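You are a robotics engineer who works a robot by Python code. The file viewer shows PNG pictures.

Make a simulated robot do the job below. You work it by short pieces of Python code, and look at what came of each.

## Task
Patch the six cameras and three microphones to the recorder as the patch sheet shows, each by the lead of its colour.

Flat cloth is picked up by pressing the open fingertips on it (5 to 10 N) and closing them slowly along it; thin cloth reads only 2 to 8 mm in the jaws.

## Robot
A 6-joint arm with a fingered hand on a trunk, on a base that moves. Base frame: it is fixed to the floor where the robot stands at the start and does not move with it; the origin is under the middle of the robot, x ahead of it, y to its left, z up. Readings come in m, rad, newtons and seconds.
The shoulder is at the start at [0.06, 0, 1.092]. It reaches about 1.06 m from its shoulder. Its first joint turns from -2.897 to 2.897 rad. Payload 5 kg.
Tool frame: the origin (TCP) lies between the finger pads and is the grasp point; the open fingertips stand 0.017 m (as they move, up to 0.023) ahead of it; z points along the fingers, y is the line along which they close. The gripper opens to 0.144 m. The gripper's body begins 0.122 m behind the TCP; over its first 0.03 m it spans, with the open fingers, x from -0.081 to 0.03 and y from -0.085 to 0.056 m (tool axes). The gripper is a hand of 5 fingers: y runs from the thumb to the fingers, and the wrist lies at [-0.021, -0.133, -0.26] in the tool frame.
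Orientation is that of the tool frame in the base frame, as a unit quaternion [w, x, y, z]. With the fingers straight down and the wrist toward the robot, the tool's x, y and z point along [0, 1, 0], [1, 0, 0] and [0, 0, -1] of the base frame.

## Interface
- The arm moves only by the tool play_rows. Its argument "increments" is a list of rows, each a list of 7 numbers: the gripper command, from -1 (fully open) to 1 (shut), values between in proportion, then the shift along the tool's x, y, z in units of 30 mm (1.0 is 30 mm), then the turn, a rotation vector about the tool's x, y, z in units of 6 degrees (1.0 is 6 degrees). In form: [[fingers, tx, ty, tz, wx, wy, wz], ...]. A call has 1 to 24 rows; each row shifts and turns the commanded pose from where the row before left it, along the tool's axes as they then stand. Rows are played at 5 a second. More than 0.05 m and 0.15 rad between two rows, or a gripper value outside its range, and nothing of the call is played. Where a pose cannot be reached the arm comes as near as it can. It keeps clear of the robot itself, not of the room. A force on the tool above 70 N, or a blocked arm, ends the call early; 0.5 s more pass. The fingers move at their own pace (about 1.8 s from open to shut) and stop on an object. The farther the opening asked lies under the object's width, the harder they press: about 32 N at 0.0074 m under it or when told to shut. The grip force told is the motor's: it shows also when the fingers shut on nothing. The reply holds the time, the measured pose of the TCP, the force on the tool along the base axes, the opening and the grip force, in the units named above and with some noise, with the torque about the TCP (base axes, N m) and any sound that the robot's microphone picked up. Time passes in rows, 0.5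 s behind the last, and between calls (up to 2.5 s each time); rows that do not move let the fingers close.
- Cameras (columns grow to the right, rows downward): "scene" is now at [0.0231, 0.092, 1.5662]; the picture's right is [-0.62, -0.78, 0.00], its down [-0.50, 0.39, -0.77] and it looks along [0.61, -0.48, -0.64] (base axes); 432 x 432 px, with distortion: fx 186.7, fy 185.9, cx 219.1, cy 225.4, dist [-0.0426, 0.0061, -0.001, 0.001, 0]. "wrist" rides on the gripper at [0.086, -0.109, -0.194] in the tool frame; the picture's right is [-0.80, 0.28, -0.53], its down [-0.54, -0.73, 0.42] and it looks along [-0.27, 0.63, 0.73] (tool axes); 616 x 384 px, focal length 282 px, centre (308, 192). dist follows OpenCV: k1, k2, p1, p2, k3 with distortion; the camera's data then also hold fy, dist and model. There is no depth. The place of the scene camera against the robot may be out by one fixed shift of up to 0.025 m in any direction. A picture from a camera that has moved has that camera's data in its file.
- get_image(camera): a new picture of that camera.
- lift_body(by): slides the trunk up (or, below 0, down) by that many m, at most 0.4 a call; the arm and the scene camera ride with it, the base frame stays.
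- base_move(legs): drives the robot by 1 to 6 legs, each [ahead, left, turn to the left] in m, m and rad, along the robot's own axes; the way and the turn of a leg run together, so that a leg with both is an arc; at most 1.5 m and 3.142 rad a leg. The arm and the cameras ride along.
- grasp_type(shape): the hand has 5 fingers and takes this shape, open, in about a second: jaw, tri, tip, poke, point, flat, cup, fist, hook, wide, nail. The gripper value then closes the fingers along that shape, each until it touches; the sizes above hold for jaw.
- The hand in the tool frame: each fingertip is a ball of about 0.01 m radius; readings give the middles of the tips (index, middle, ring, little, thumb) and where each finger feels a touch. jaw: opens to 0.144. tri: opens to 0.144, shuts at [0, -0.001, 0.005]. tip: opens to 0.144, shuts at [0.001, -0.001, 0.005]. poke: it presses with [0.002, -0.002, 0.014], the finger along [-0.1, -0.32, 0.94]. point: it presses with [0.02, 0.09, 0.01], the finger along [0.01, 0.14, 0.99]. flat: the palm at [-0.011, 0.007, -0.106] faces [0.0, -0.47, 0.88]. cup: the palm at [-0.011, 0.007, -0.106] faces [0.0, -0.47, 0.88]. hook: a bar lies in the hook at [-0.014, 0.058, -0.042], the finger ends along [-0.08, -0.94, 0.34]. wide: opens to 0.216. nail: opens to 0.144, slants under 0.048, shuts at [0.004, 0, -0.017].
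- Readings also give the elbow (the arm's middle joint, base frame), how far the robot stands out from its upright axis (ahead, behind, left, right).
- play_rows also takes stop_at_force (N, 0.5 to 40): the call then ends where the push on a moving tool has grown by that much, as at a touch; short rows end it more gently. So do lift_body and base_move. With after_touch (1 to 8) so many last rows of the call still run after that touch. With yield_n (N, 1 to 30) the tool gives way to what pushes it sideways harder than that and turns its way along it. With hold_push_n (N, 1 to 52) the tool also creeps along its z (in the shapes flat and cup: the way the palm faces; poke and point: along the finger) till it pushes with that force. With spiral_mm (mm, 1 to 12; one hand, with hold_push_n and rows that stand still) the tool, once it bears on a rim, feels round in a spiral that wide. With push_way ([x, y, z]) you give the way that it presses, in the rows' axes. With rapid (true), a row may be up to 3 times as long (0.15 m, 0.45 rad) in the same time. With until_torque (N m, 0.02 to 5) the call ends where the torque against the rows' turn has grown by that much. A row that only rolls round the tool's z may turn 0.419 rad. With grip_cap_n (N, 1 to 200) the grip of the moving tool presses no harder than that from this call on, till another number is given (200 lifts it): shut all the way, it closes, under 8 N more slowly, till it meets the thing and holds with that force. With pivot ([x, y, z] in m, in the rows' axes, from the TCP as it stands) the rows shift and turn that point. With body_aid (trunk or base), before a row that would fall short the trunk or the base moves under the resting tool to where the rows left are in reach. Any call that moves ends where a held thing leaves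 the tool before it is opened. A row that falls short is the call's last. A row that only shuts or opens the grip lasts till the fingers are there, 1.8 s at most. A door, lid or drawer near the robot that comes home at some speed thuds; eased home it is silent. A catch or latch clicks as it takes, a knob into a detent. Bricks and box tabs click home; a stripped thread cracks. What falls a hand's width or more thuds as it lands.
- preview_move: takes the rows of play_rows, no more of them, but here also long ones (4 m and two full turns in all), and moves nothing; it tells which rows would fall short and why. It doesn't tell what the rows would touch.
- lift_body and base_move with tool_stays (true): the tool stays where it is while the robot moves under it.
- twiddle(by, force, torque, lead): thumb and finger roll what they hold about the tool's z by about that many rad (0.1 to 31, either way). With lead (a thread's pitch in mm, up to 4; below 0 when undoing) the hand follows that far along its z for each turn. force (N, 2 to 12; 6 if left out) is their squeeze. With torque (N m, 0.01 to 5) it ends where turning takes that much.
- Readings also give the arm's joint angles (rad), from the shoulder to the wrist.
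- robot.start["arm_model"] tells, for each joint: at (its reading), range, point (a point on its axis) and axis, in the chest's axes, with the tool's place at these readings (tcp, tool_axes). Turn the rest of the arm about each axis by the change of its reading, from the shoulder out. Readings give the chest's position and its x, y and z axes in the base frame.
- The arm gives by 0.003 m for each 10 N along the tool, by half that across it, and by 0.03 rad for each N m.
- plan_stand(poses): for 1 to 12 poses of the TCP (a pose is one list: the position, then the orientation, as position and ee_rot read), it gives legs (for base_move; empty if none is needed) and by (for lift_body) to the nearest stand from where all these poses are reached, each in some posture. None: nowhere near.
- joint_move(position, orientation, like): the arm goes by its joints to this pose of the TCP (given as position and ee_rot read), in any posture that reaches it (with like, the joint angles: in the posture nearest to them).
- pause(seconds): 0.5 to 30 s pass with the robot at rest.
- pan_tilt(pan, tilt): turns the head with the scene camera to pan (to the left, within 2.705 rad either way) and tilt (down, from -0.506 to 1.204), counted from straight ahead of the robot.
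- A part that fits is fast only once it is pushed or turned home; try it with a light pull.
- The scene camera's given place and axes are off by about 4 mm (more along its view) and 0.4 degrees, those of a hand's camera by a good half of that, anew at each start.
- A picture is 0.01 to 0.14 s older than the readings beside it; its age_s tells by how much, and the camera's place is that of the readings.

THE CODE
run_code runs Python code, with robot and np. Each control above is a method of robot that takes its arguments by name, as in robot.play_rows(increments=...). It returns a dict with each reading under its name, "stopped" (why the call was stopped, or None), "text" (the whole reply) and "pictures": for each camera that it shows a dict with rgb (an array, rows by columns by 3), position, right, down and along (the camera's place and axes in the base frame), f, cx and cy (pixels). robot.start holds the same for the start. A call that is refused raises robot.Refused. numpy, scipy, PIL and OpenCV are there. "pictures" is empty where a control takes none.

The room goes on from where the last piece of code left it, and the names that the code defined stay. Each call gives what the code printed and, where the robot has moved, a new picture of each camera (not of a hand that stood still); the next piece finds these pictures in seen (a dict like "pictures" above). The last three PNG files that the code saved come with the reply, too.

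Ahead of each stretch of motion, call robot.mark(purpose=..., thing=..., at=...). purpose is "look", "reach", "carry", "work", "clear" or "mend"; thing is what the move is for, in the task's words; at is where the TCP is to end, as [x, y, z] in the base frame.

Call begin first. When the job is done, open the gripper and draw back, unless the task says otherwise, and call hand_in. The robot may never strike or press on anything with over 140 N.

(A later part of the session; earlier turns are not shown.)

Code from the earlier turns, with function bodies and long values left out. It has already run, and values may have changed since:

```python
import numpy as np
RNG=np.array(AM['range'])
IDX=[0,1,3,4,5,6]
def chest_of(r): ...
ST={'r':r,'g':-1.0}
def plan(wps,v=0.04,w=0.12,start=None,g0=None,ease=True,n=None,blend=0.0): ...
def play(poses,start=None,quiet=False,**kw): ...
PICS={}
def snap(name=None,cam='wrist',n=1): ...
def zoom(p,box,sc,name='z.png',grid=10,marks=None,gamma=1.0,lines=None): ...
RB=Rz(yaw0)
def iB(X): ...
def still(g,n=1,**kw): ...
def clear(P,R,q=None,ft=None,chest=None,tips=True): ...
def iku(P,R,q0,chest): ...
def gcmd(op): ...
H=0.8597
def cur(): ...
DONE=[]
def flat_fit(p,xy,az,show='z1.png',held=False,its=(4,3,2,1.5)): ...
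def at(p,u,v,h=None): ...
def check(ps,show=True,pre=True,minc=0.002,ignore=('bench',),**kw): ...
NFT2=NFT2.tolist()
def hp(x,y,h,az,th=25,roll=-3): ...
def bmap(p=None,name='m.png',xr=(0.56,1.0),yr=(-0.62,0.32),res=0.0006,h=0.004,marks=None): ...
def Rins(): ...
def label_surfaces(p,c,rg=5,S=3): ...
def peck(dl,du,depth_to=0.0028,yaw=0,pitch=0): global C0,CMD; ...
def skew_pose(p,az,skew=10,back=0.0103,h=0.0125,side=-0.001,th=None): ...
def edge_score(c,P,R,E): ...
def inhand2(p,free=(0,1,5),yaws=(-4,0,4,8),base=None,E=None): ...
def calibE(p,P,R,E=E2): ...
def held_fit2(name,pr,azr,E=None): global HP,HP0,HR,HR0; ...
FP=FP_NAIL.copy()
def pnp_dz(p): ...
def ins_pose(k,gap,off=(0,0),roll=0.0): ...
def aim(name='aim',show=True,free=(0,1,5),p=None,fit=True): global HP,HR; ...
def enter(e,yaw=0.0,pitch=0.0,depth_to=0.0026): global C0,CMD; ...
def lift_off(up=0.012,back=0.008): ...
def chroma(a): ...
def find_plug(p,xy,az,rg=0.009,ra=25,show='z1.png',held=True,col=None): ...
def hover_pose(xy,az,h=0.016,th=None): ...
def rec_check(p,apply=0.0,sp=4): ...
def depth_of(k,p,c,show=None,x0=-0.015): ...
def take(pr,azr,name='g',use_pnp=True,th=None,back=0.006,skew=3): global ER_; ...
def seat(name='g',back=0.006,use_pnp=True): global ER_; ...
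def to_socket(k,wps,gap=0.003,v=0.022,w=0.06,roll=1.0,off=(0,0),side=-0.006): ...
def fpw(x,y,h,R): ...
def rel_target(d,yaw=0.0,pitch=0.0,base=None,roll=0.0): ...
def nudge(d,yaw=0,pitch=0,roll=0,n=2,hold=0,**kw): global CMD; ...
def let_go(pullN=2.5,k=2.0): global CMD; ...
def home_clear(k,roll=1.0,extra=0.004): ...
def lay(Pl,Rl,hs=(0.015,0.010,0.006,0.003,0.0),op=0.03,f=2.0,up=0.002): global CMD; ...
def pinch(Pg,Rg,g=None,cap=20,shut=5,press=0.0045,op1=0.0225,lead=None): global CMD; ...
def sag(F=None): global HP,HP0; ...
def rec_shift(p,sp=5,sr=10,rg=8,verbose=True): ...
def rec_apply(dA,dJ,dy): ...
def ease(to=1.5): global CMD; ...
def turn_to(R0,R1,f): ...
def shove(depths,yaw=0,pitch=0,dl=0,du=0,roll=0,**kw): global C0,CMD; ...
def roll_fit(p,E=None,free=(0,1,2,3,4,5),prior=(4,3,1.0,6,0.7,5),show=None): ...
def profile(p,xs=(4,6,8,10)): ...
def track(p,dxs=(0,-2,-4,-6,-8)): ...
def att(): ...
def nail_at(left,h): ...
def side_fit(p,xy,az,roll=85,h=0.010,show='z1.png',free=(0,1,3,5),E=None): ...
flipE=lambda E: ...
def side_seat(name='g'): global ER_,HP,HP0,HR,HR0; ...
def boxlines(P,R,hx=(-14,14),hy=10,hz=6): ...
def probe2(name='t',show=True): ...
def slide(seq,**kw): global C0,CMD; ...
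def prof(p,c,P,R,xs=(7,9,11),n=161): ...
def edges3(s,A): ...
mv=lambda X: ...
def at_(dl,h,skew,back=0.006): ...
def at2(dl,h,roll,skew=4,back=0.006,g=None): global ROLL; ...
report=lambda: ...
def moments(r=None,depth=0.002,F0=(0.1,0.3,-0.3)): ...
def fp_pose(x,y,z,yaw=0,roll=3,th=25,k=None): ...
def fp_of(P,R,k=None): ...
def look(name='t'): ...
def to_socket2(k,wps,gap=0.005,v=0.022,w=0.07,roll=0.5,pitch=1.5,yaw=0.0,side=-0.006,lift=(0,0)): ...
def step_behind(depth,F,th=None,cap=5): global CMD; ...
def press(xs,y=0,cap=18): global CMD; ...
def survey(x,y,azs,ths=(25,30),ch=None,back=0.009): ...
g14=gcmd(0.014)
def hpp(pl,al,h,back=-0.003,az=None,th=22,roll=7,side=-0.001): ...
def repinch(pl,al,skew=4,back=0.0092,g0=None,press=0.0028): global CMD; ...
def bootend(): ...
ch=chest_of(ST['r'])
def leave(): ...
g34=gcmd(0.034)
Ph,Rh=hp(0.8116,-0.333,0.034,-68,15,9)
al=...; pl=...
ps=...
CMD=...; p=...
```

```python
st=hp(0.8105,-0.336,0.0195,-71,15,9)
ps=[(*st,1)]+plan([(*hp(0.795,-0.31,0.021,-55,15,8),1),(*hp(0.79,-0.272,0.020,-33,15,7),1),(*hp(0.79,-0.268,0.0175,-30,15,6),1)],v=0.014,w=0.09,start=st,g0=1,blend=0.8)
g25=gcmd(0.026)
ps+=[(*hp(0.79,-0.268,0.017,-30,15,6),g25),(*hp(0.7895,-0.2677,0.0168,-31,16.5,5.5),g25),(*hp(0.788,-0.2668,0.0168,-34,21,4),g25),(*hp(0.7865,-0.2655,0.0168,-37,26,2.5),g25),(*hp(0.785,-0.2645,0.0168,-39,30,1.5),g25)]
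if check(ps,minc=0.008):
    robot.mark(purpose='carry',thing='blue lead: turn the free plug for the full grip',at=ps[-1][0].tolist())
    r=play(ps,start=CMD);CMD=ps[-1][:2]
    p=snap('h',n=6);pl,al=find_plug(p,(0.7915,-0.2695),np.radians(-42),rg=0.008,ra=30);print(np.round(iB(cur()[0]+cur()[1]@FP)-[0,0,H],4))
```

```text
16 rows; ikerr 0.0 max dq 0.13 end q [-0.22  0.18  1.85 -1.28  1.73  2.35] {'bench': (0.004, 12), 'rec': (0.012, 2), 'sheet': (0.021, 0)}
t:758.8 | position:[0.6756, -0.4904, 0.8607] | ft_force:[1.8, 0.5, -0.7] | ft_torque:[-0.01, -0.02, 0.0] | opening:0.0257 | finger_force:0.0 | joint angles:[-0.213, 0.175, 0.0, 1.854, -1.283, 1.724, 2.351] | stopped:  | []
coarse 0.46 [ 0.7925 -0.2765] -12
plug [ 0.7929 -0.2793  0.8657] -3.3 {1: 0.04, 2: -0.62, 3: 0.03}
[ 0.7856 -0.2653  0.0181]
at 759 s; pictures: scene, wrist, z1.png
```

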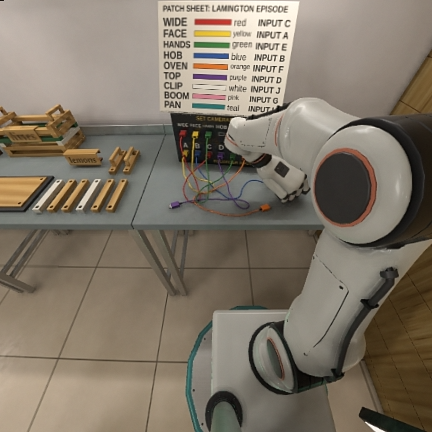

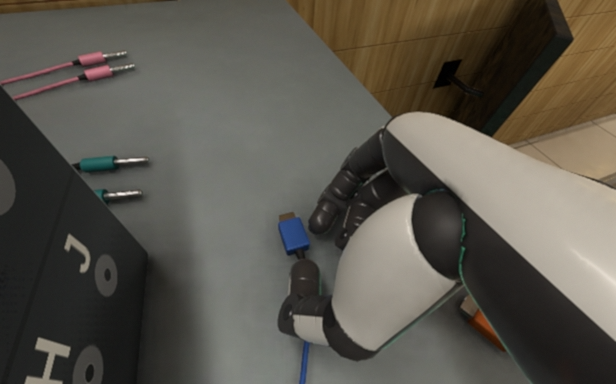

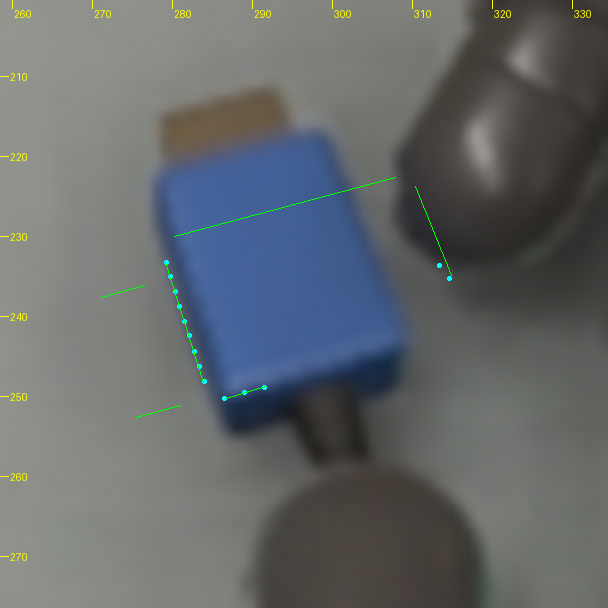

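```python
x0=at(p,293,234);pl,al=flat_fit(p,x0[:2],np.radians(-96),show='z1.png',its=(3,2,1.5))
print([np.round(at(p,u,v,0.002)[:2],3).tolist() for u,v in ((306,345),(302,383))])
ch=chest_of(ST['r'])
for x_,az,th,roll in ((pl[0],-72,15,9),(pl[0],-78,15,9),(pl[0],-72,22,9),(pl[0]-0.02,-82,18,8),(pl[0]-0.04,-90,24,5),(pl[0]-0.06,-95,30,1.5),(pl[0]-0.07,-95,30,1.5),(pl[0]-0.08,-100,30,1.5),(pl[0]-0.08,-110,30,1.5)):
    P,R=hp(x_,pl[1]+0.008,0.0165,az,th,roll);q,e=iku(P,R,np.array([0.07,0.4,0,1.4,-1.1,2.1,2.2]),ch);marg=np.minimum(q[IDX]-RNG[IDX,0],RNG[IDX,1]-q[IDX]);c_=clear(P,R,q,ft=NFT2,chest=ch);c_.pop('bench');k=min(c_,key=c_.get)
    print(round(x_,3),az,th,roll,k,round(c_[k],3),np.round(q[IDX],2))
s=bmap(xr=(0.6,1.0),yr=(-0.4,0.32),res=0.0006)
```

```text
plug [ 0.7952 -0.2838  0.8657] -92.5 {0: -0.11, 1: -0.04, 2: 0.12, 3: 0.12, 4: -0.13, 5: 0.23}
[[0.815, -0.205], [0.825, -0.187]]
0.795 -72 15 9 rec 0.014 [-0.03  0.4   1.44 -1.08  2.14  2.24]
0.795 -78 15 9 rec 0.014 [-0.02  0.43  1.39 -1.09  2.21  2.28]
0.795 -72 22 9 rec 0.023 [-0.07  0.39  1.48 -1.14  2.1   2.38]
0.775 -82 18 8 rec 0.028 [-0.03  0.41  1.44 -1.11  2.23  2.37]
0.755 -90 24 5 rec 0.015 [-0.04  0.44  1.43 -1.21  2.37  2.46]
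0.735 -95 30 1.5 rec 0.001 [-0.06  0.48  1.44 -1.34  2.52  2.47]
0.725 -95 30 1.5 rec 0.011 [-0.06  0.45  1.48 -1.31  2.49  2.5 ]
0.715 -100 30 1.5 rec 0.008 [-0.04  0.45  1.48 -1.3   2.53  2.53]
0.715 -110 30 1.5 rec -0.012 [ 0.01  0.5   1.4  -1.32  2.66  2.54]
at 759 s; pictures: z1.png, m.png
```

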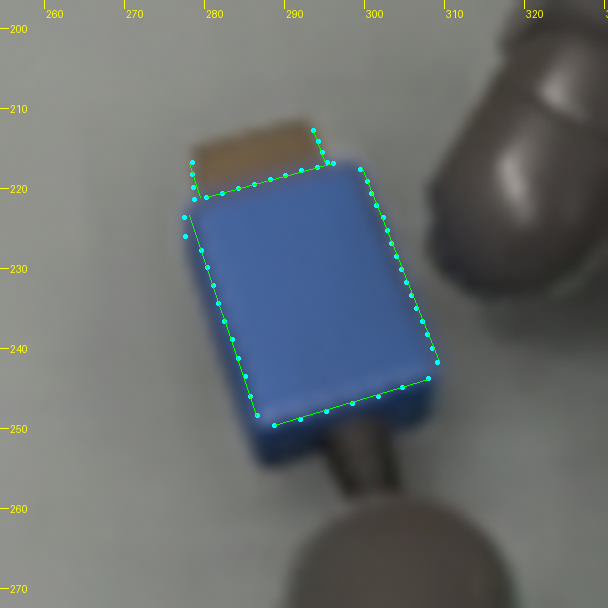

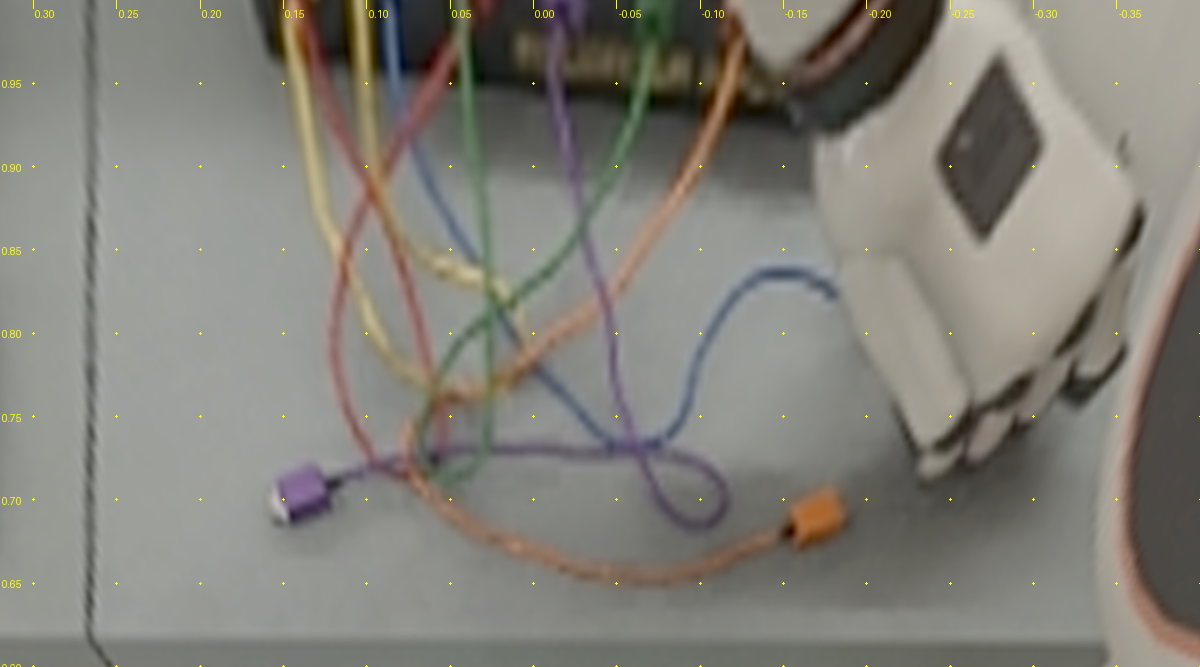

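```python
Ph,Rh=hpp(pl,al,0.030,back=0.001,az=-75,th=20,roll=9,side=0.0);g30=gcmd(0.031)
ps=[(CMD[0]+[0,0,0.008],CMD[1],g30)]+plan([(CMD[0]+[0,0,0.016],turn_to(CMD[1],Rh,0.2),g30),(Ph+[0,0,0.003],turn_to(CMD[1],Rh,0.9),g30)],v=0.015,w=0.12,start=(CMD[0]+[0,0,0.008],CMD[1]),g0=g30,blend=0.5,ease=False)
ps+=[(*hpp(pl,al,h,back=0.001,az=a_,th=20,roll=9,side=0.0),g30) for h,a_ in ((0.028,-76),(0.023,-77),(0.019,-77),(0.0168,-77),(0.0165,-77))]
if check(ps,minc=0.008):
    robot.mark(purpose='mend',thing='blue lead: free plug sprang back; take it again',at=ps[-1][0].tolist())
    r=play(ps,start=CMD,grip_cap_n=8);CMD=ps[-1][:2]
    r=still(1.0,4);p=snap('g',n=3);zoom(p,(250,200,370,340),6,'z1.png',gamma=0.8)
```

```text
11 rows; ikerr 0.0 max dq 0.09 end q [-0.04  0.43  1.42 -1.13  2.17  2.36] {'bench': (0.001, 10), 'rec': (0.019, 10), 'sheet': (0.027, 9)}
t:761.3 | position:[0.6802, -0.5083, 0.8578] | ft_force:[-0.1, -0.2, 0.1] | ft_torque:[0.0, 0.0, -0.03] | opening:0.0295 | finger_force:0.1 | joint angles:[-0.038, 0.424, 0.0, 1.428, -1.124, 2.157, 2.358] | stopped:  | []
t:763.2 | position:[0.6793, -0.5089, 0.8585] | ft_force:[-0.2, -1.1, 1.4] | mean force:[-0.13, 0.05, 0.4] | ft_torque:[-0.04, -0.02, -0.03] | opening:0.015 | finger_force:5.0 | joint angles:[-0.037, 0.422, 0.0, 1.426, -1.126, 2.159, 2.356] | stopped:  | ['touch: [[0.0093, 0.01, -0.0072], -, -, -, [0.0044, -0.0122, -0.0076]]']
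at 763 s; pictures: scene, wrist, z1.png
```

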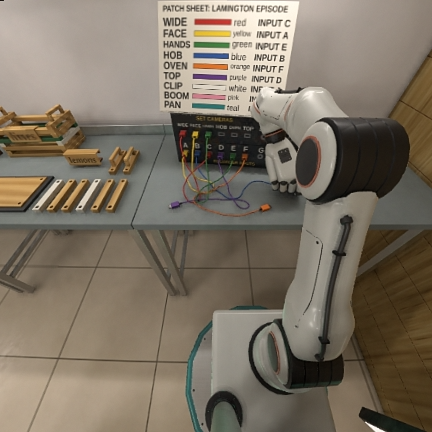

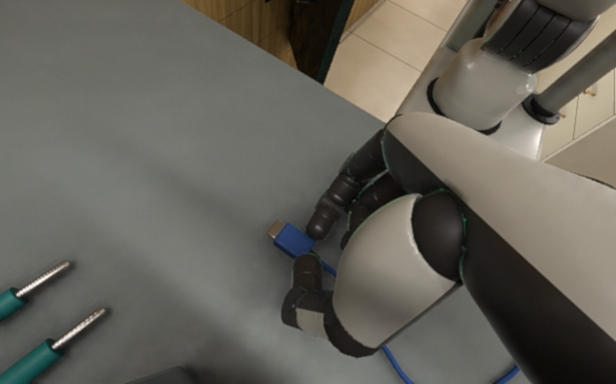

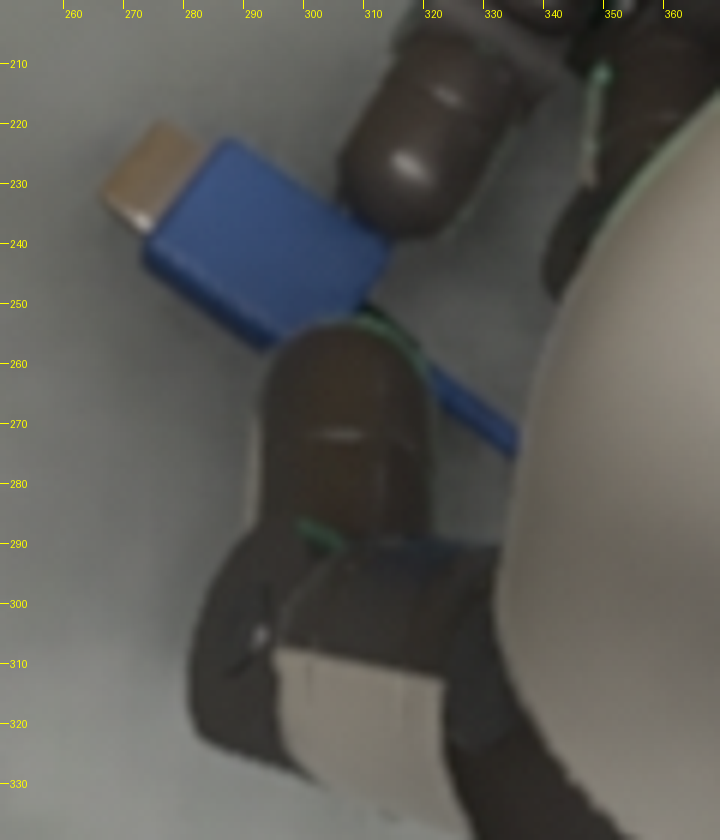

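```python
ps=plan([(*hp(0.775,-0.296,0.0178,-77,20,9),1),(*hp(0.735,-0.325,0.0178,-77,20,8),1),(*hp(0.722,-0.338,0.0172,-77,20,7),1)],v=0.014,w=0.09,start=CMD,g0=1,blend=0.8)
if check(ps,minc=0.008):
    robot.mark(purpose='carry',thing='blue lead: slide the free plug to where it can be gripped',at=ps[-1][0].tolist())
    r=play(ps,start=CMD);CMD=ps[-1][:2];p=snap('g',n=3);zoom(p,(250,200,370,340),6,'z1.png',gamma=0.8);s=bmap(xr=(0.6,1.0),yr=(-0.4,0.32),res=0.0006)
```

```text
9 rows; ikerr 0.0 max dq 0.04 end q [ 0.06  0.24  1.68 -1.11  2.05  2.36] {'bench': (0.003, 0), 'rec': (0.022, 0), 'sheet': (0.031, 0)}
t:765.4 | position:[0.5916, -0.5401, 0.8601] | ft_force:[1.1, 0.0, 1.4] | ft_torque:[0.02, -0.02, -0.04] | opening:0.013 | finger_force:3.3 | joint angles:[0.061, 0.241, 0.0, 1.684, -1.108, 2.04, 2.358] | stopped:  | ['touch: [[0.0063, 0.0078, -0.0106], -, -, -, [0.0055, -0.0119, -0.0079]]']
at 765 s; pictures: scene, wrist, z1.png, m.png
```

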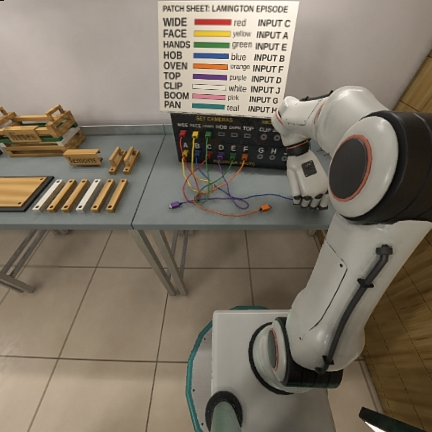

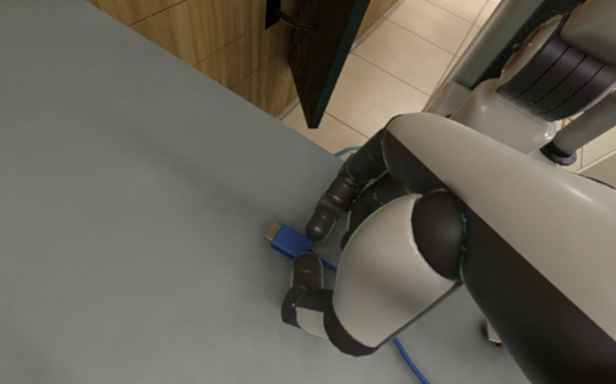

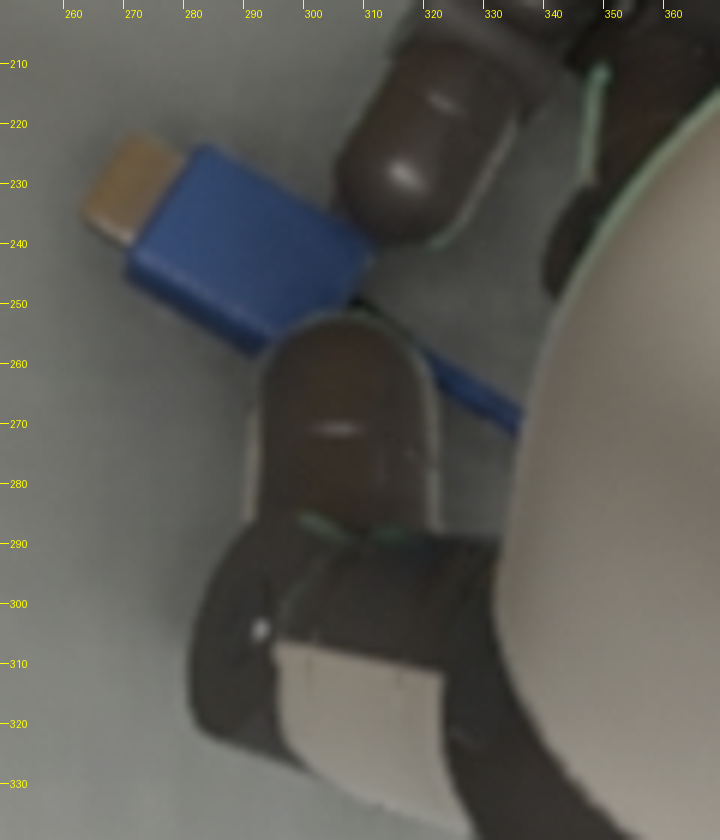

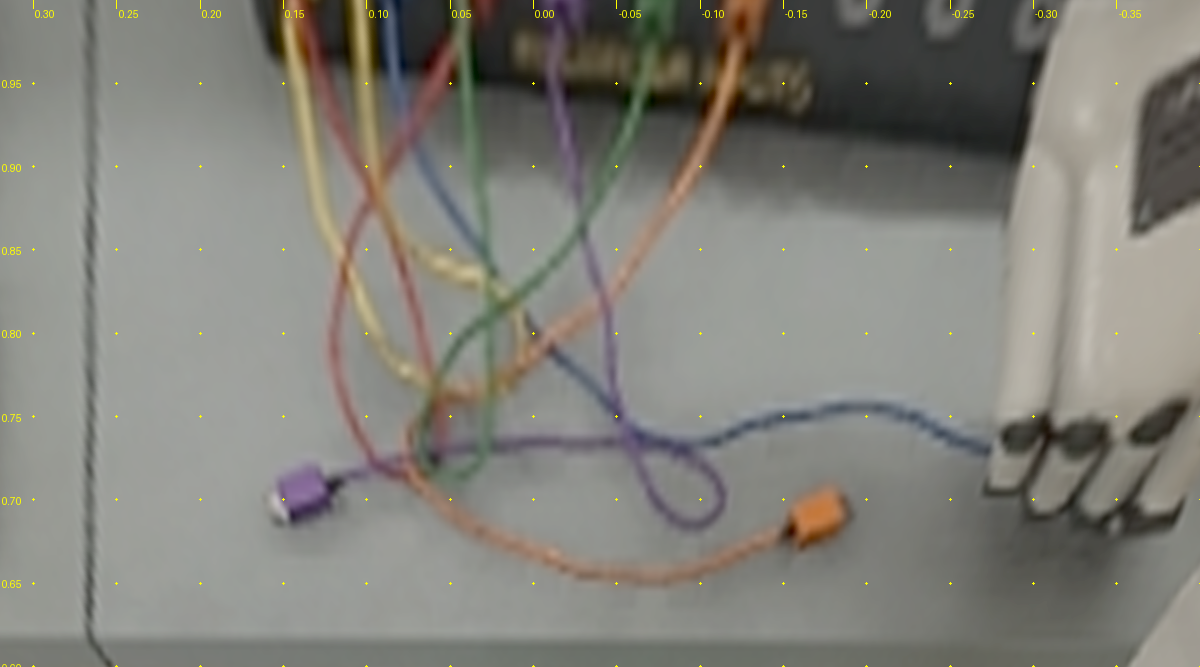

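```python
x0=at(p,290,238);pl,al=flat_fit(p,x0[:2],np.radians(-89),show=None,held=True,its=(3,2,1.5))
ROLL=np.radians(1.5);TH=np.radians(30);g27=gcmd(0.028)
P1,R1=skew_pose(pl[:2],al,skew=2,back=0.009,h=0.0175);F1=P1+R1@FP;F0_=CMD[0]+CMD[1]@FP
ps=[(CMD[0],CMD[1],g27)]
for f in (0.15,0.45,0.75,0.95,1.0):
    R=turn_to(CMD[1],R1,f);ps.append((F0_+(F1-F0_)*f-R@FP,R,g27))
if check(ps,minc=0.008):
    robot.mark(purpose='reach',thing='blue lead: free plug, full grip',at=ps[-1][0].tolist())
    r=play(ps,start=CMD,grip_cap_n=20);CMD=ps[-1][:2]
    p=snap('h',n=6);pl,al=find_plug(p,pl[:2],al,rg=0.012,ra=30);print(np.round(iB(cur()[0]+cur()[1]@FP)-[0,0,H],4))
```

```text
plug [ 0.7273 -0.355   0.8657] -87.3 {0: -0.0, 1: -0.07, 2: 0.6, 3: -0.15, 4: -0.34, 5: -0.03}
6 rows; ikerr 0.0 max dq 0.07 end q [ 0.02  0.38  1.58 -1.31  2.27  2.44] {'bench': (0.004, 0), 'rec': (0.027, 5), 'sheet': (0.031, 5)}
t:768.1 | position:[0.5917, -0.5524, 0.8607] | ft_force:[0.2, 0.5, 0.3] | ft_torque:[0.01, 0.0, 0.02] | opening:0.0282 | finger_force:0.0 | joint angles:[0.026, 0.38, 0.0, 1.574, -1.306, 2.26, 2.44] | stopped:  | []
coarse 0.92 [ 0.7303 -0.353 ] -87
plug [ 0.7292 -0.3531  0.8657] -88.1 {0: 0.02, 1: -0.05, 2: 0.1, 3: -0.18, 4: -0.09, 5: -0.04}
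[ 0.7282 -0.3451  0.0174]
at 768 s; pictures: scene, wrist, z1.png
```

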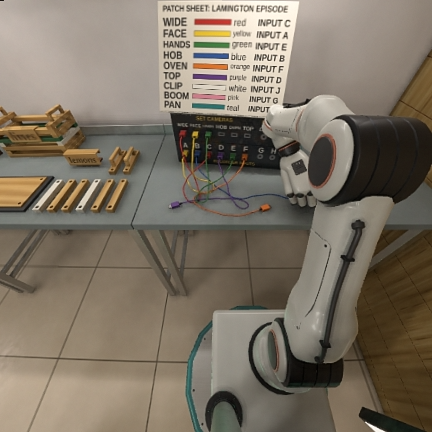

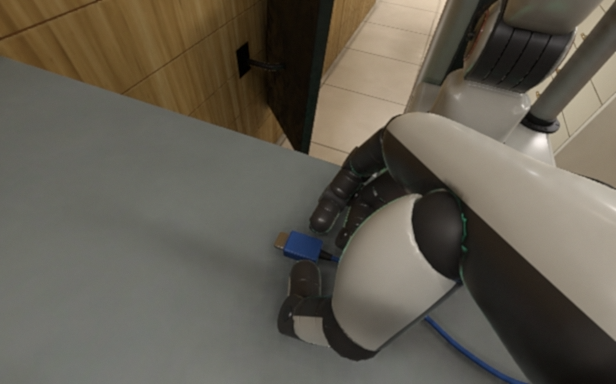

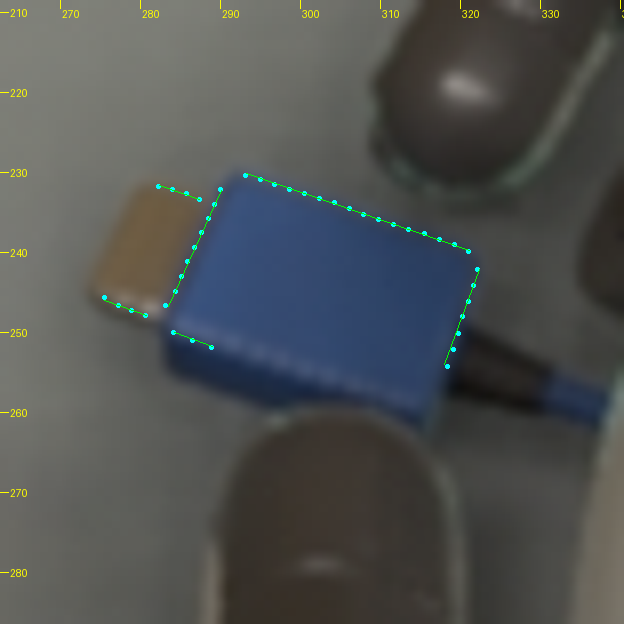

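```python
repinch(pl,al,skew=3,back=0.0092)
```

```text
[ 2.   2.2 -5. ] {'bench': 0.002, 'rec': 0.028, 'sheet': 0.032}
None [0.0, 0.3, 5.3] [[-0.0038, 0.022, -0.0089], None, None, None, [-0.0024, -0.0144, -0.0059]] [ 0.729  -0.3441  0.0125]
t:770.9 | position:[0.5933, -0.5497, 0.8558] | ft_force:[-1.1, -0.4, 3.3] | mean force:[-0.7, 0.19, 4.3] | ft_torque:[0.04, 0.05, -0.01] | opening:0.0158 | finger_force:19.9 | joint angles:[0.019, 0.387, 0.0, 1.58, -1.297, 2.244, 2.454] | stopped:  | ['touch: [[0.0012, 0.0116, -0.0123], -, -, -, [0.0029, -0.01, -0.0149]]']
eased to [-0.96, 0.46, 3.11] 0.0158 20.4 [[0.0012, 0.0118, -0.0127], None, None, None, [0.002, -0.0096, -0.0153]]
held [10.56  0.19 -7.2 ] [ 0.  -0.   0.6] {0: -0.25, 1: -0.07, 2: 0.39, 3: 0.37, 4: -0.18, 5: 0.08, 6: -0.06} finger mid [-0.1 -0.4  1. ]
no labels
held now [10.6  0.1 -7.2]
at 772 s; pictures: scene, wrist, z1.png
```

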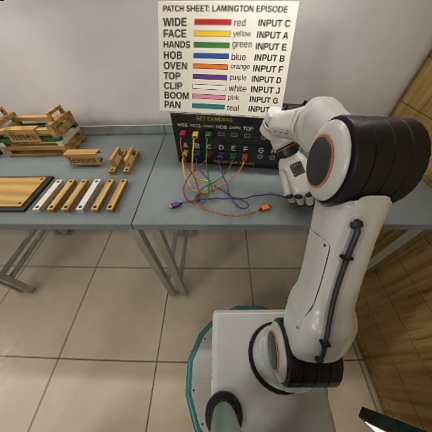

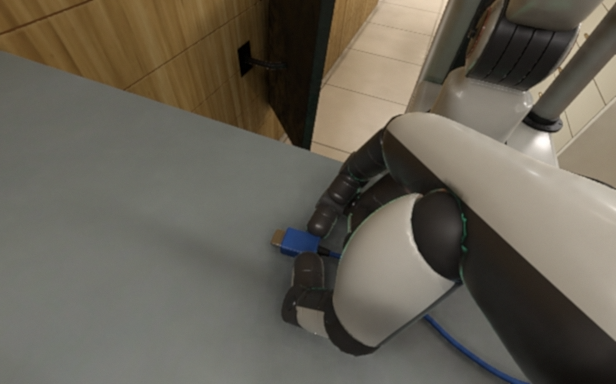

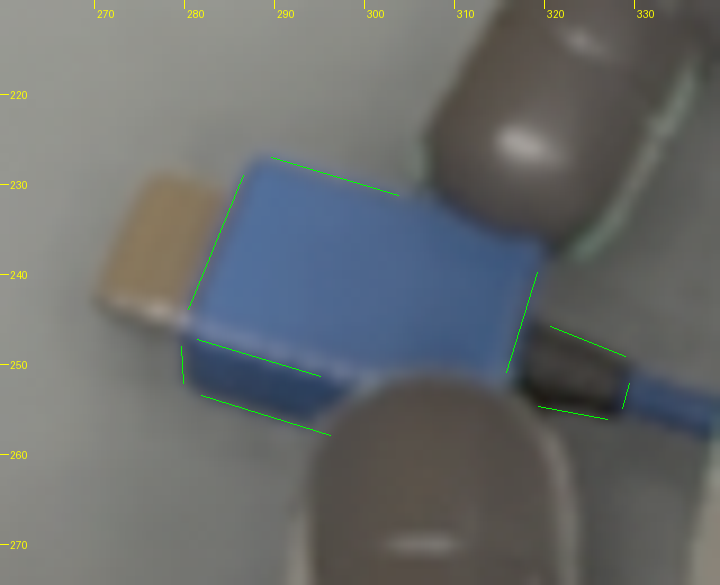

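```python
sag();KK='HOB';WHAT='blue lead into HOB'
ps=to_socket2('HOB',[hp(0.755,-0.29,0.10,-60,30,1.5),hp(0.81,-0.16,0.15,-25,30,1.5),hp(0.86,-0.05,0.152,-9,30,1.5)],lift=(0.0,0.008),roll=-0.5,pitch=2.0,side=-0.008,v=0.026,w=0.09)
home_clear('HOB')
if check(ps,minc=0.005):
    robot.mark(purpose='carry',thing=WHAT,at=ps[-1][0].tolist())
    r=play(ps,start=CMD);CMD=ps[-1][:2];e,ang=aim();print(fp_of(*CMD))
```

```text
at home HOB {'rec': 0.009, 'sheet': 0.028} 2.277295068921288e-10
26 rows; ikerr 0.0 max dq 0.1 end q [-0.55  0.43  1.19 -1.41  1.97  1.77] {'bench': (0.006, 0), 'rec': (0.026, 0), 'sheet': (0.029, 0)}
t:777.9 | position:[0.8663, -0.2848, 0.9857] | ft_force:[1.5, 0.5, -0.4] | ft_torque:[0.0, 0.01, -0.02] | opening:0.0159 | finger_force:9.3 | joint angles:[-0.548, 0.421, 0.0, 1.203, -1.408, 1.955, 1.78] | stopped:  | ['touch: [[0.004, 0.0099, -0.0159], -, -, -, [0.0038, -0.0096, -0.0178]]']
in hand [ 0.4  0.1 -0. ] [ 0.  -3.9  1. ] {0: -0.08, 1: 0.2, 2: -0.48, 3: 0.05, 4: -0.28, 5: -0.09, 6: 0.17, 7: 0.04, 8: -0.08} score [46.0]
in hand [ 0.3  0.2 -0. ] [-0.   0.  -0.9] {0: -0.05, 1: 0.26, 2: -0.27, 3: 0.02, 4: -0.38, 5: -0.12, 6: 0.21, 7: 0.05, 8: -0.29} score [44.4, 44.4]
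tip [-6.5  1.4  1.1] ang [-0.7  1.9 -0.7] | by reading [-5.   0.8 -0.3] | by cmd [-4.7 -0.2 -0. ] F [ 1.2  1.1 -0.4] op 0.0159 thumb x 0.0043
(array([-38.3,  -0. ,   8.7]), array([ 0.3,  1. , 27.9]))
at 778 s; pictures: scene, wrist, z2.png
```

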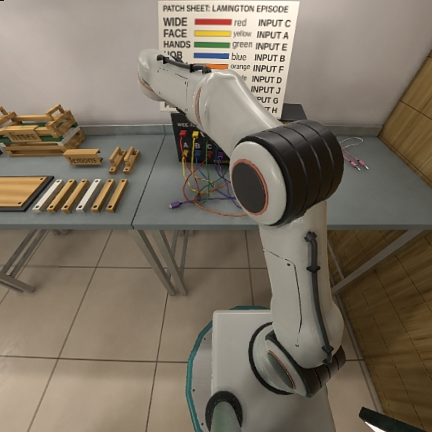

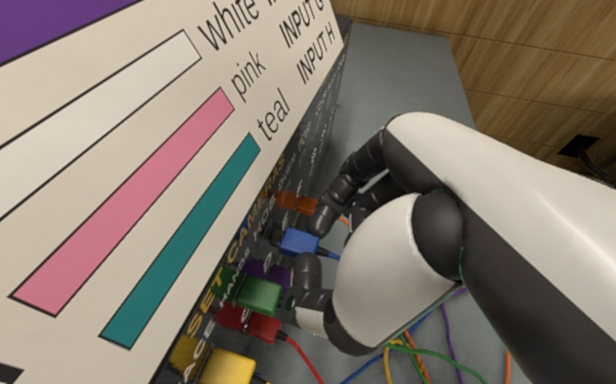

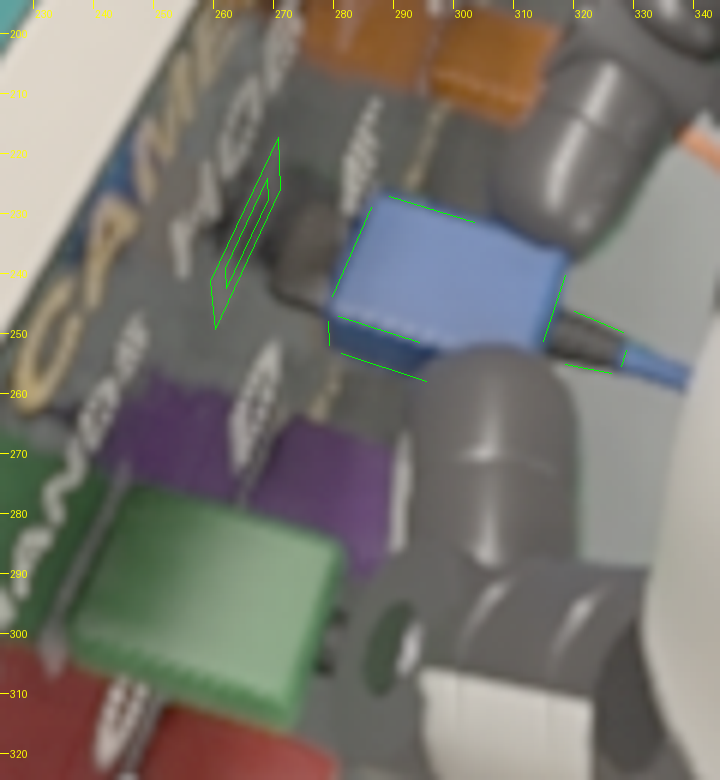

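```python
o=enter(np.array([-6.0,1.7,0.6])*1e-3,yaw=np.radians(-0.8),depth_to=0.0036);moments(depth=0.001);print(fp_of(*CMD))
```

```text
F [-4.  -0.7  0.8] tip [1.2 1.6 1.8] yaw 2.6 FP [-31.    0.2  10.4] read [-30.6  -0.6   9.3] | slip [-1.4  0.3  0. ] 3.8 (42) thumb x 0.0015 T [ 0.04 -0.02 -0.01] [] 
   moments at the slot [0.036 0.035 0.015]
(array([-28.7,  -1.2,   8.1]), array([-0.5,  1. , 27.9]))
at 780 s; pictures: scene, wrist, z1.png
```

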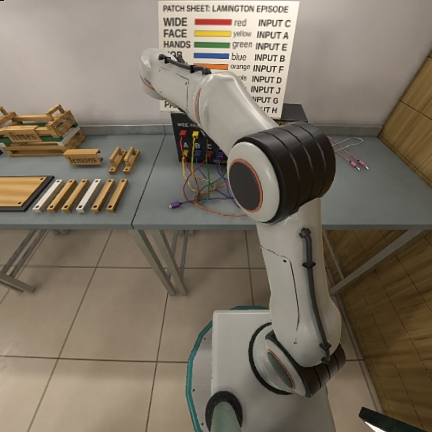

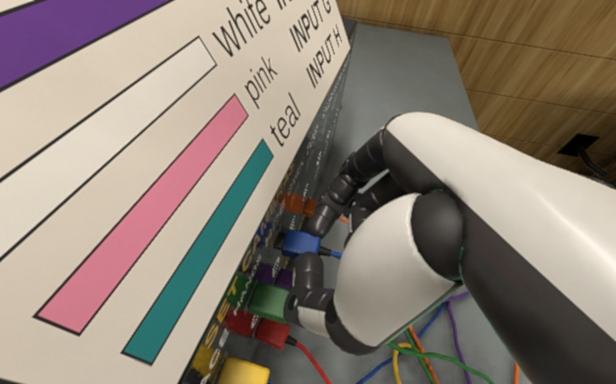

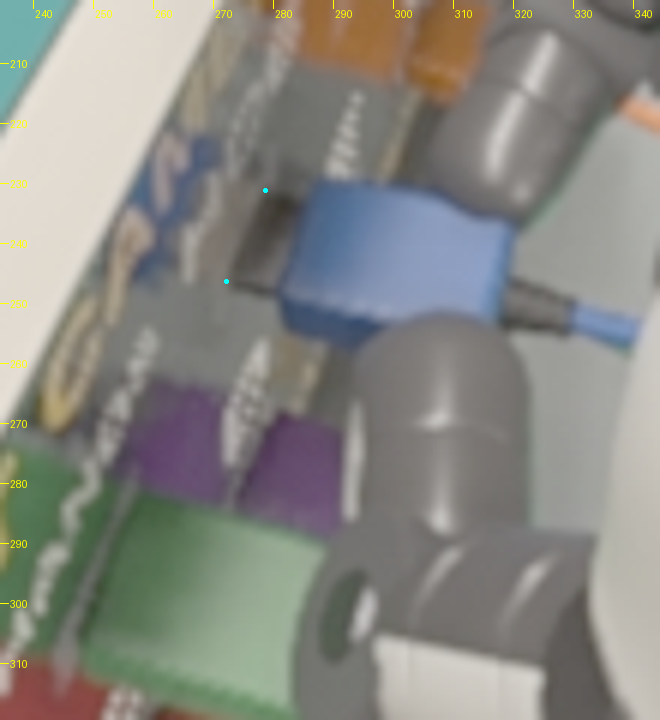

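```python
o=slide([(4.2,-0.6,-0.1,-0.6,0,0.2),(5.2,-1.0,-0.3,-1.3,0,-0.4),(6.3,-1.2,-0.6,-2.1,0,0.2),(7.4,-1.3,-0.9,-2.8,0,-1.0),(8.4,-1.3,-1.1,-3.2,0,0),(9.2,-1.3,-1.3,-3.2,0,-1.3),(9.5,-1.3,-1.3,-3.2,0,-0.7),(9.5,-1.3,-1.3,-3.2,0,-0.7),(9.5,-1.3,-1.3,-3.2,0,-0.7)],grip_cap_n=23);moments(depth=0.002);print(fp_of(*CMD))
```

```text
F [-12.7  -2.7   2.6] tip [2.3 1.2 1.9] yaw 0.7 FP [-28.7   1.4  10.5] read [-28.1  -0.    9.1] | slip [-2.6 -0.2  0. ] 5.2 (43) thumb x 0.0008 T [ 0.1  -0.14  0.05] [] 
   grip 22.9 0.0132 [0.0049, 0.0176, -0.0159] [0.0008, -0.0166, -0.0182]
   moments at the slot [0.074 0.022 0.112]
(array([-22.7,  -0.6,   6.8]), array([-3.7,  0.3, 28. ]))
at 782 s; pictures: scene, wrist, z1.png
```

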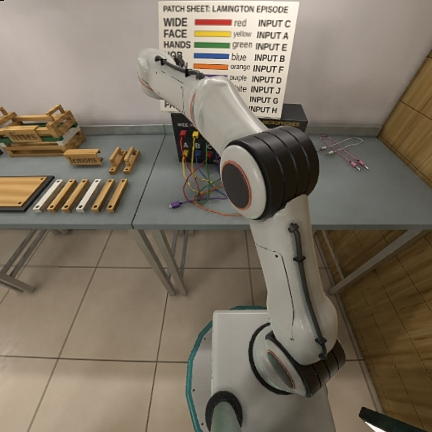

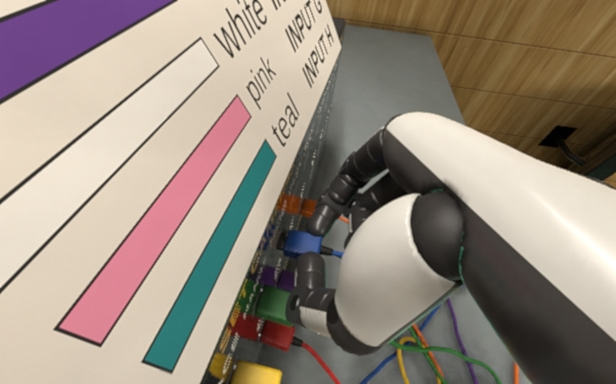

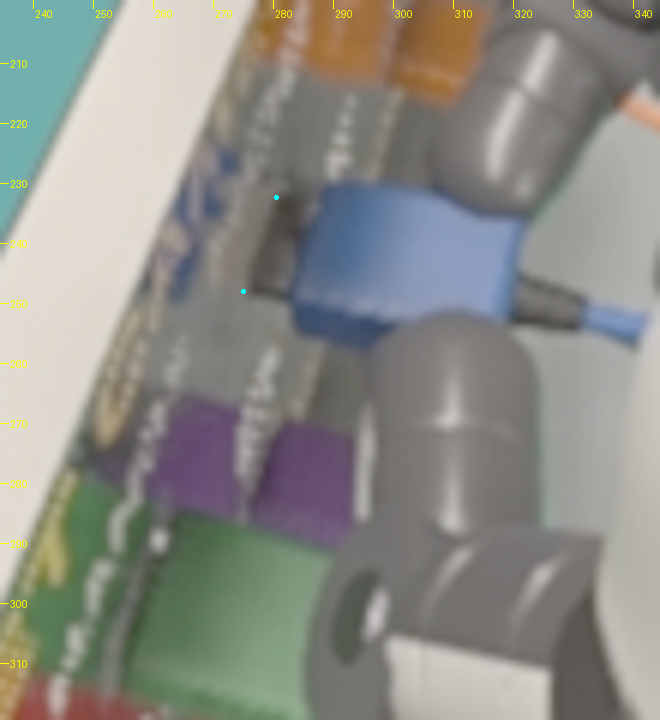

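```python
o=slide([(8.6,-0.5,0.1,0,0,0.4),(8.4,-1.0,0.1,0,0,0.9),(8.8,-1.1,0,0,0,1.7),(9.2,-1.1,0,0,0,0.7),(9.5,-1.0,0,0,0,1.9),(9.5,-1.0,0,0,0,1.2),(9.5,-1.0,0,0,0,1.2),(9.5,-1.0,0,0,0,1.2)]);moments(depth=0.002);print(fp_of(*CMD))
```

```text
F [-12.3  -0.5   1.6] tip [2.4 0.8 0.7] yaw 0.7 FP [-28.5   0.6   9.3] read [-28.   -0.9   8.8] | slip [-2.7  0.1  0. ] 5.1 (46) thumb x 0.0018 T [-0.   -0.11  0.06] [] 
   grip 22.9 0.0133 [0.0035, 0.018, -0.016] [0.0018, -0.0172, -0.0175]
   moments at the slot [-0.013  0.034  0.063]
(array([-22.7,  -1.8,   6.9]), array([-3.7,  1.5, 27.9]))
at 784 s; pictures: scene, wrist, z1.png
```

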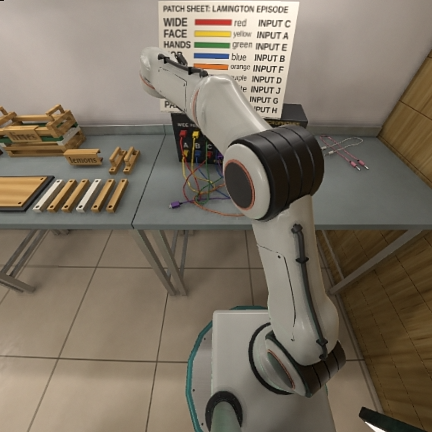

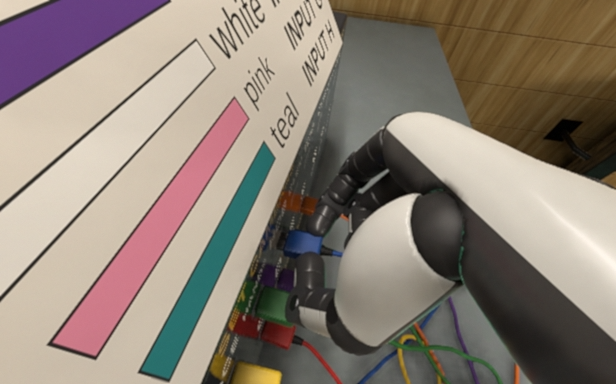

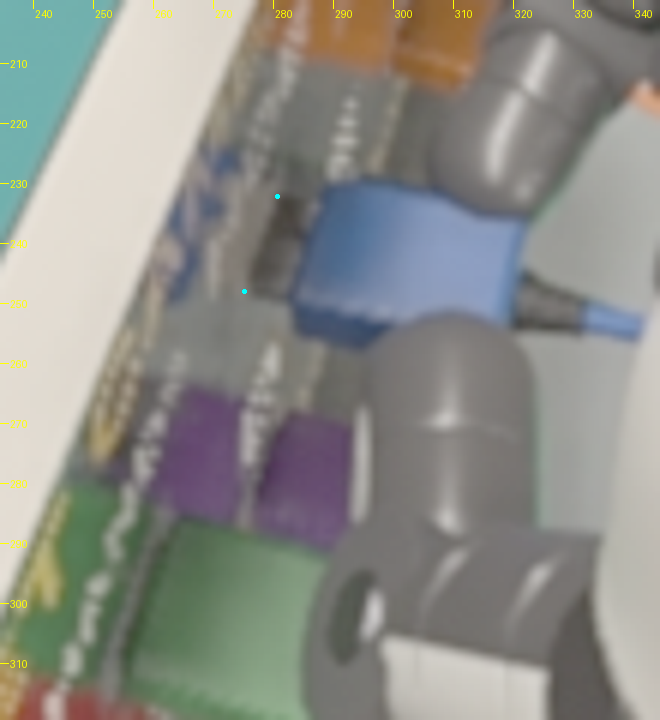

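```python
o=slide([(9.5,-0.1,0.2,0,0,-0.8),(9.5,-0.2,0.4,0,0,-1.6),(9.6,-0.3,0.6,0,0,-2.4),(9.8,-0.3,0.7,0,0,-3.2),(10,-0.3,0.6,0,0,-2.0),(10,-0.3,0.6,0,0,-2.6),(10,-0.3,0.6,0,0,-2.6),(10,-0.3,0.6,0,0,-2.6)]);moments(depth=0.002);print(fp_of(*CMD))
```

```text
F [-9.2 -0.8  2.9] tip [3.4 1.2 1.9] yaw 0.5 FP [-27.6   1.7  10.5] read [-27.    0.9   9.6] | slip [-2.5 -0.1  0. ] 4.9 (41) thumb x 0.0028 T [ 0.06 -0.07  0.09] [] 
   grip 23.4 0.0131 [0.0039, 0.017, -0.0159] [0.0028, -0.018, -0.0186]
   moments at the slot [0.056 0.067 0.111]
(array([-22.2,  -1.7,   7.4]), array([-3.7, -1.1, 28. ]))
at 785 s; pictures: scene, wrist, z1.png
```

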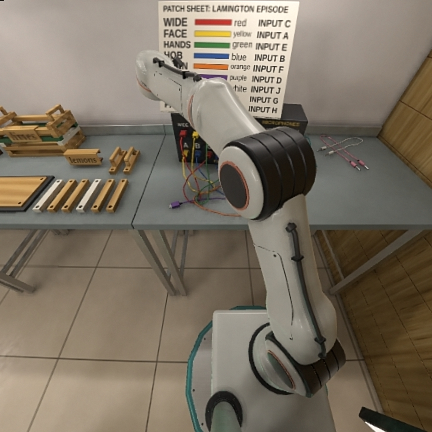

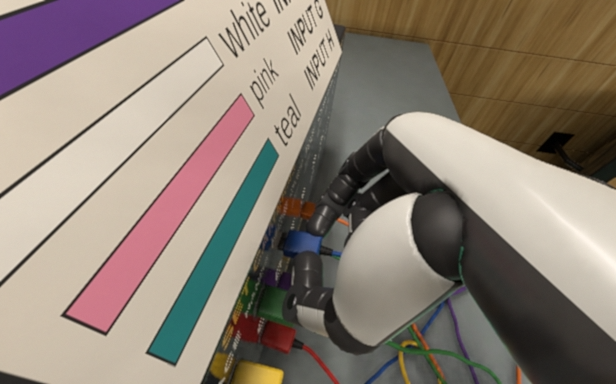

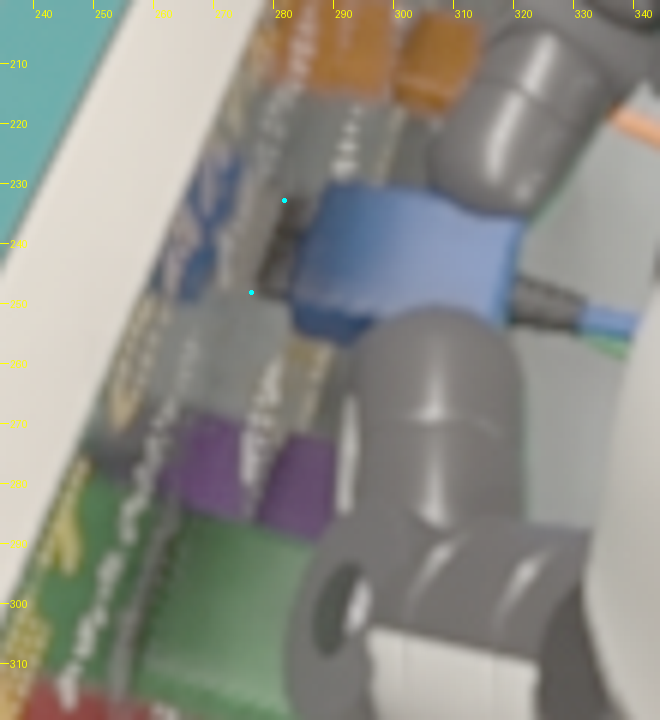

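```python
o=slide([(10.5,-0.2,0,0,0,-0.7),(11,-0.3,-0.1,0,0,0.5),(11.4,-0.3,-0.2,0,0,-0.9),(11.4,-0.3,-0.2,0,0,-0.2),(11.4,-0.3,-0.2,0,0,-0.2),(11.4,-0.3,-0.2,0,0,-0.2)]);moments(depth=0.002);print(fp_of(*CMD))
```

```text
F [-12.    1.    1.8] tip [3.8 1.1 1.5] yaw 0.7 FP [-27.    1.3  10.2] read [-26.6  -0.5   9. ] | slip [-2.7  0.1  0. ] 5.2 (37) thumb x 0.0037 T [ 0.02 -0.14  0.06] [] 
   grip 23.3 0.0132 [0.0039, 0.017, -0.0159] [0.0037, -0.018, -0.018]
   moments at the slot [0.022 0.    0.011]
(array([-20.8,  -1.9,   7.2]), array([-3.7, -1.3, 28.1]))
at 787 s; pictures: scene, wrist, z1.png
```

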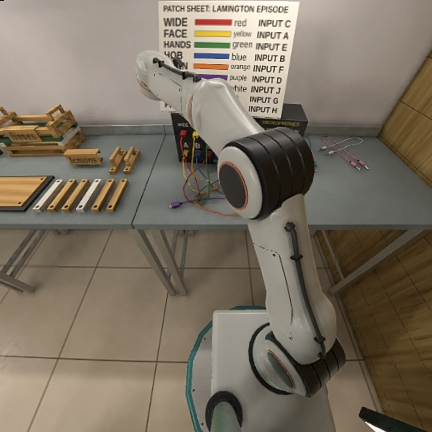

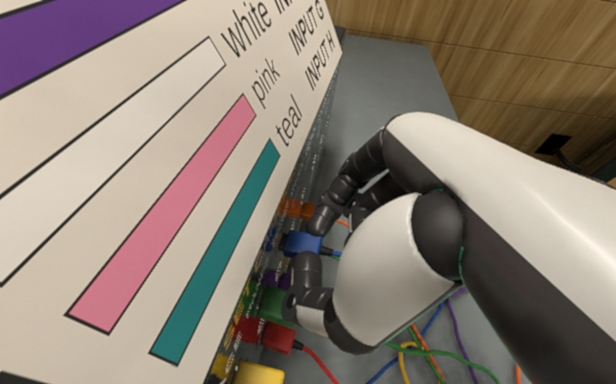

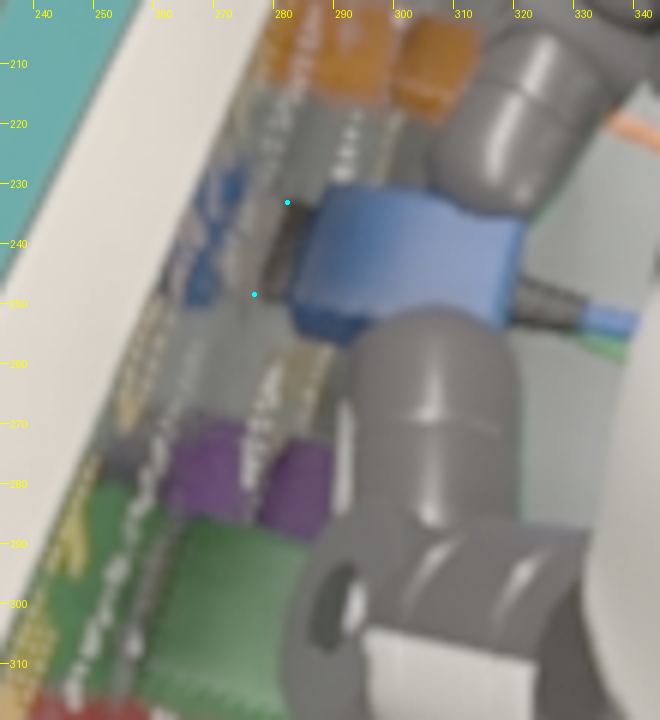

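```python
step_behind(3.8,12,th=30);v=bootend()
```

```text
F [-5.2 -0.2 -0.1] tip [ 5.4 -0.4  0. ] yaw -4.2 21 FP [-51.5   0.8   5.9] read [-50.5  -0.    4.8] [[0.0096, 0.0006, -0.0129], None, None, None, None] 0.0 4.9 []
contact at [-42.7  -1.1   4.4] cmd (array([-47. ,  -0. ,   4.5]), array([-0.,  7., 30.]))
at 792 s; pictures: scene, wrist, z1.png
```

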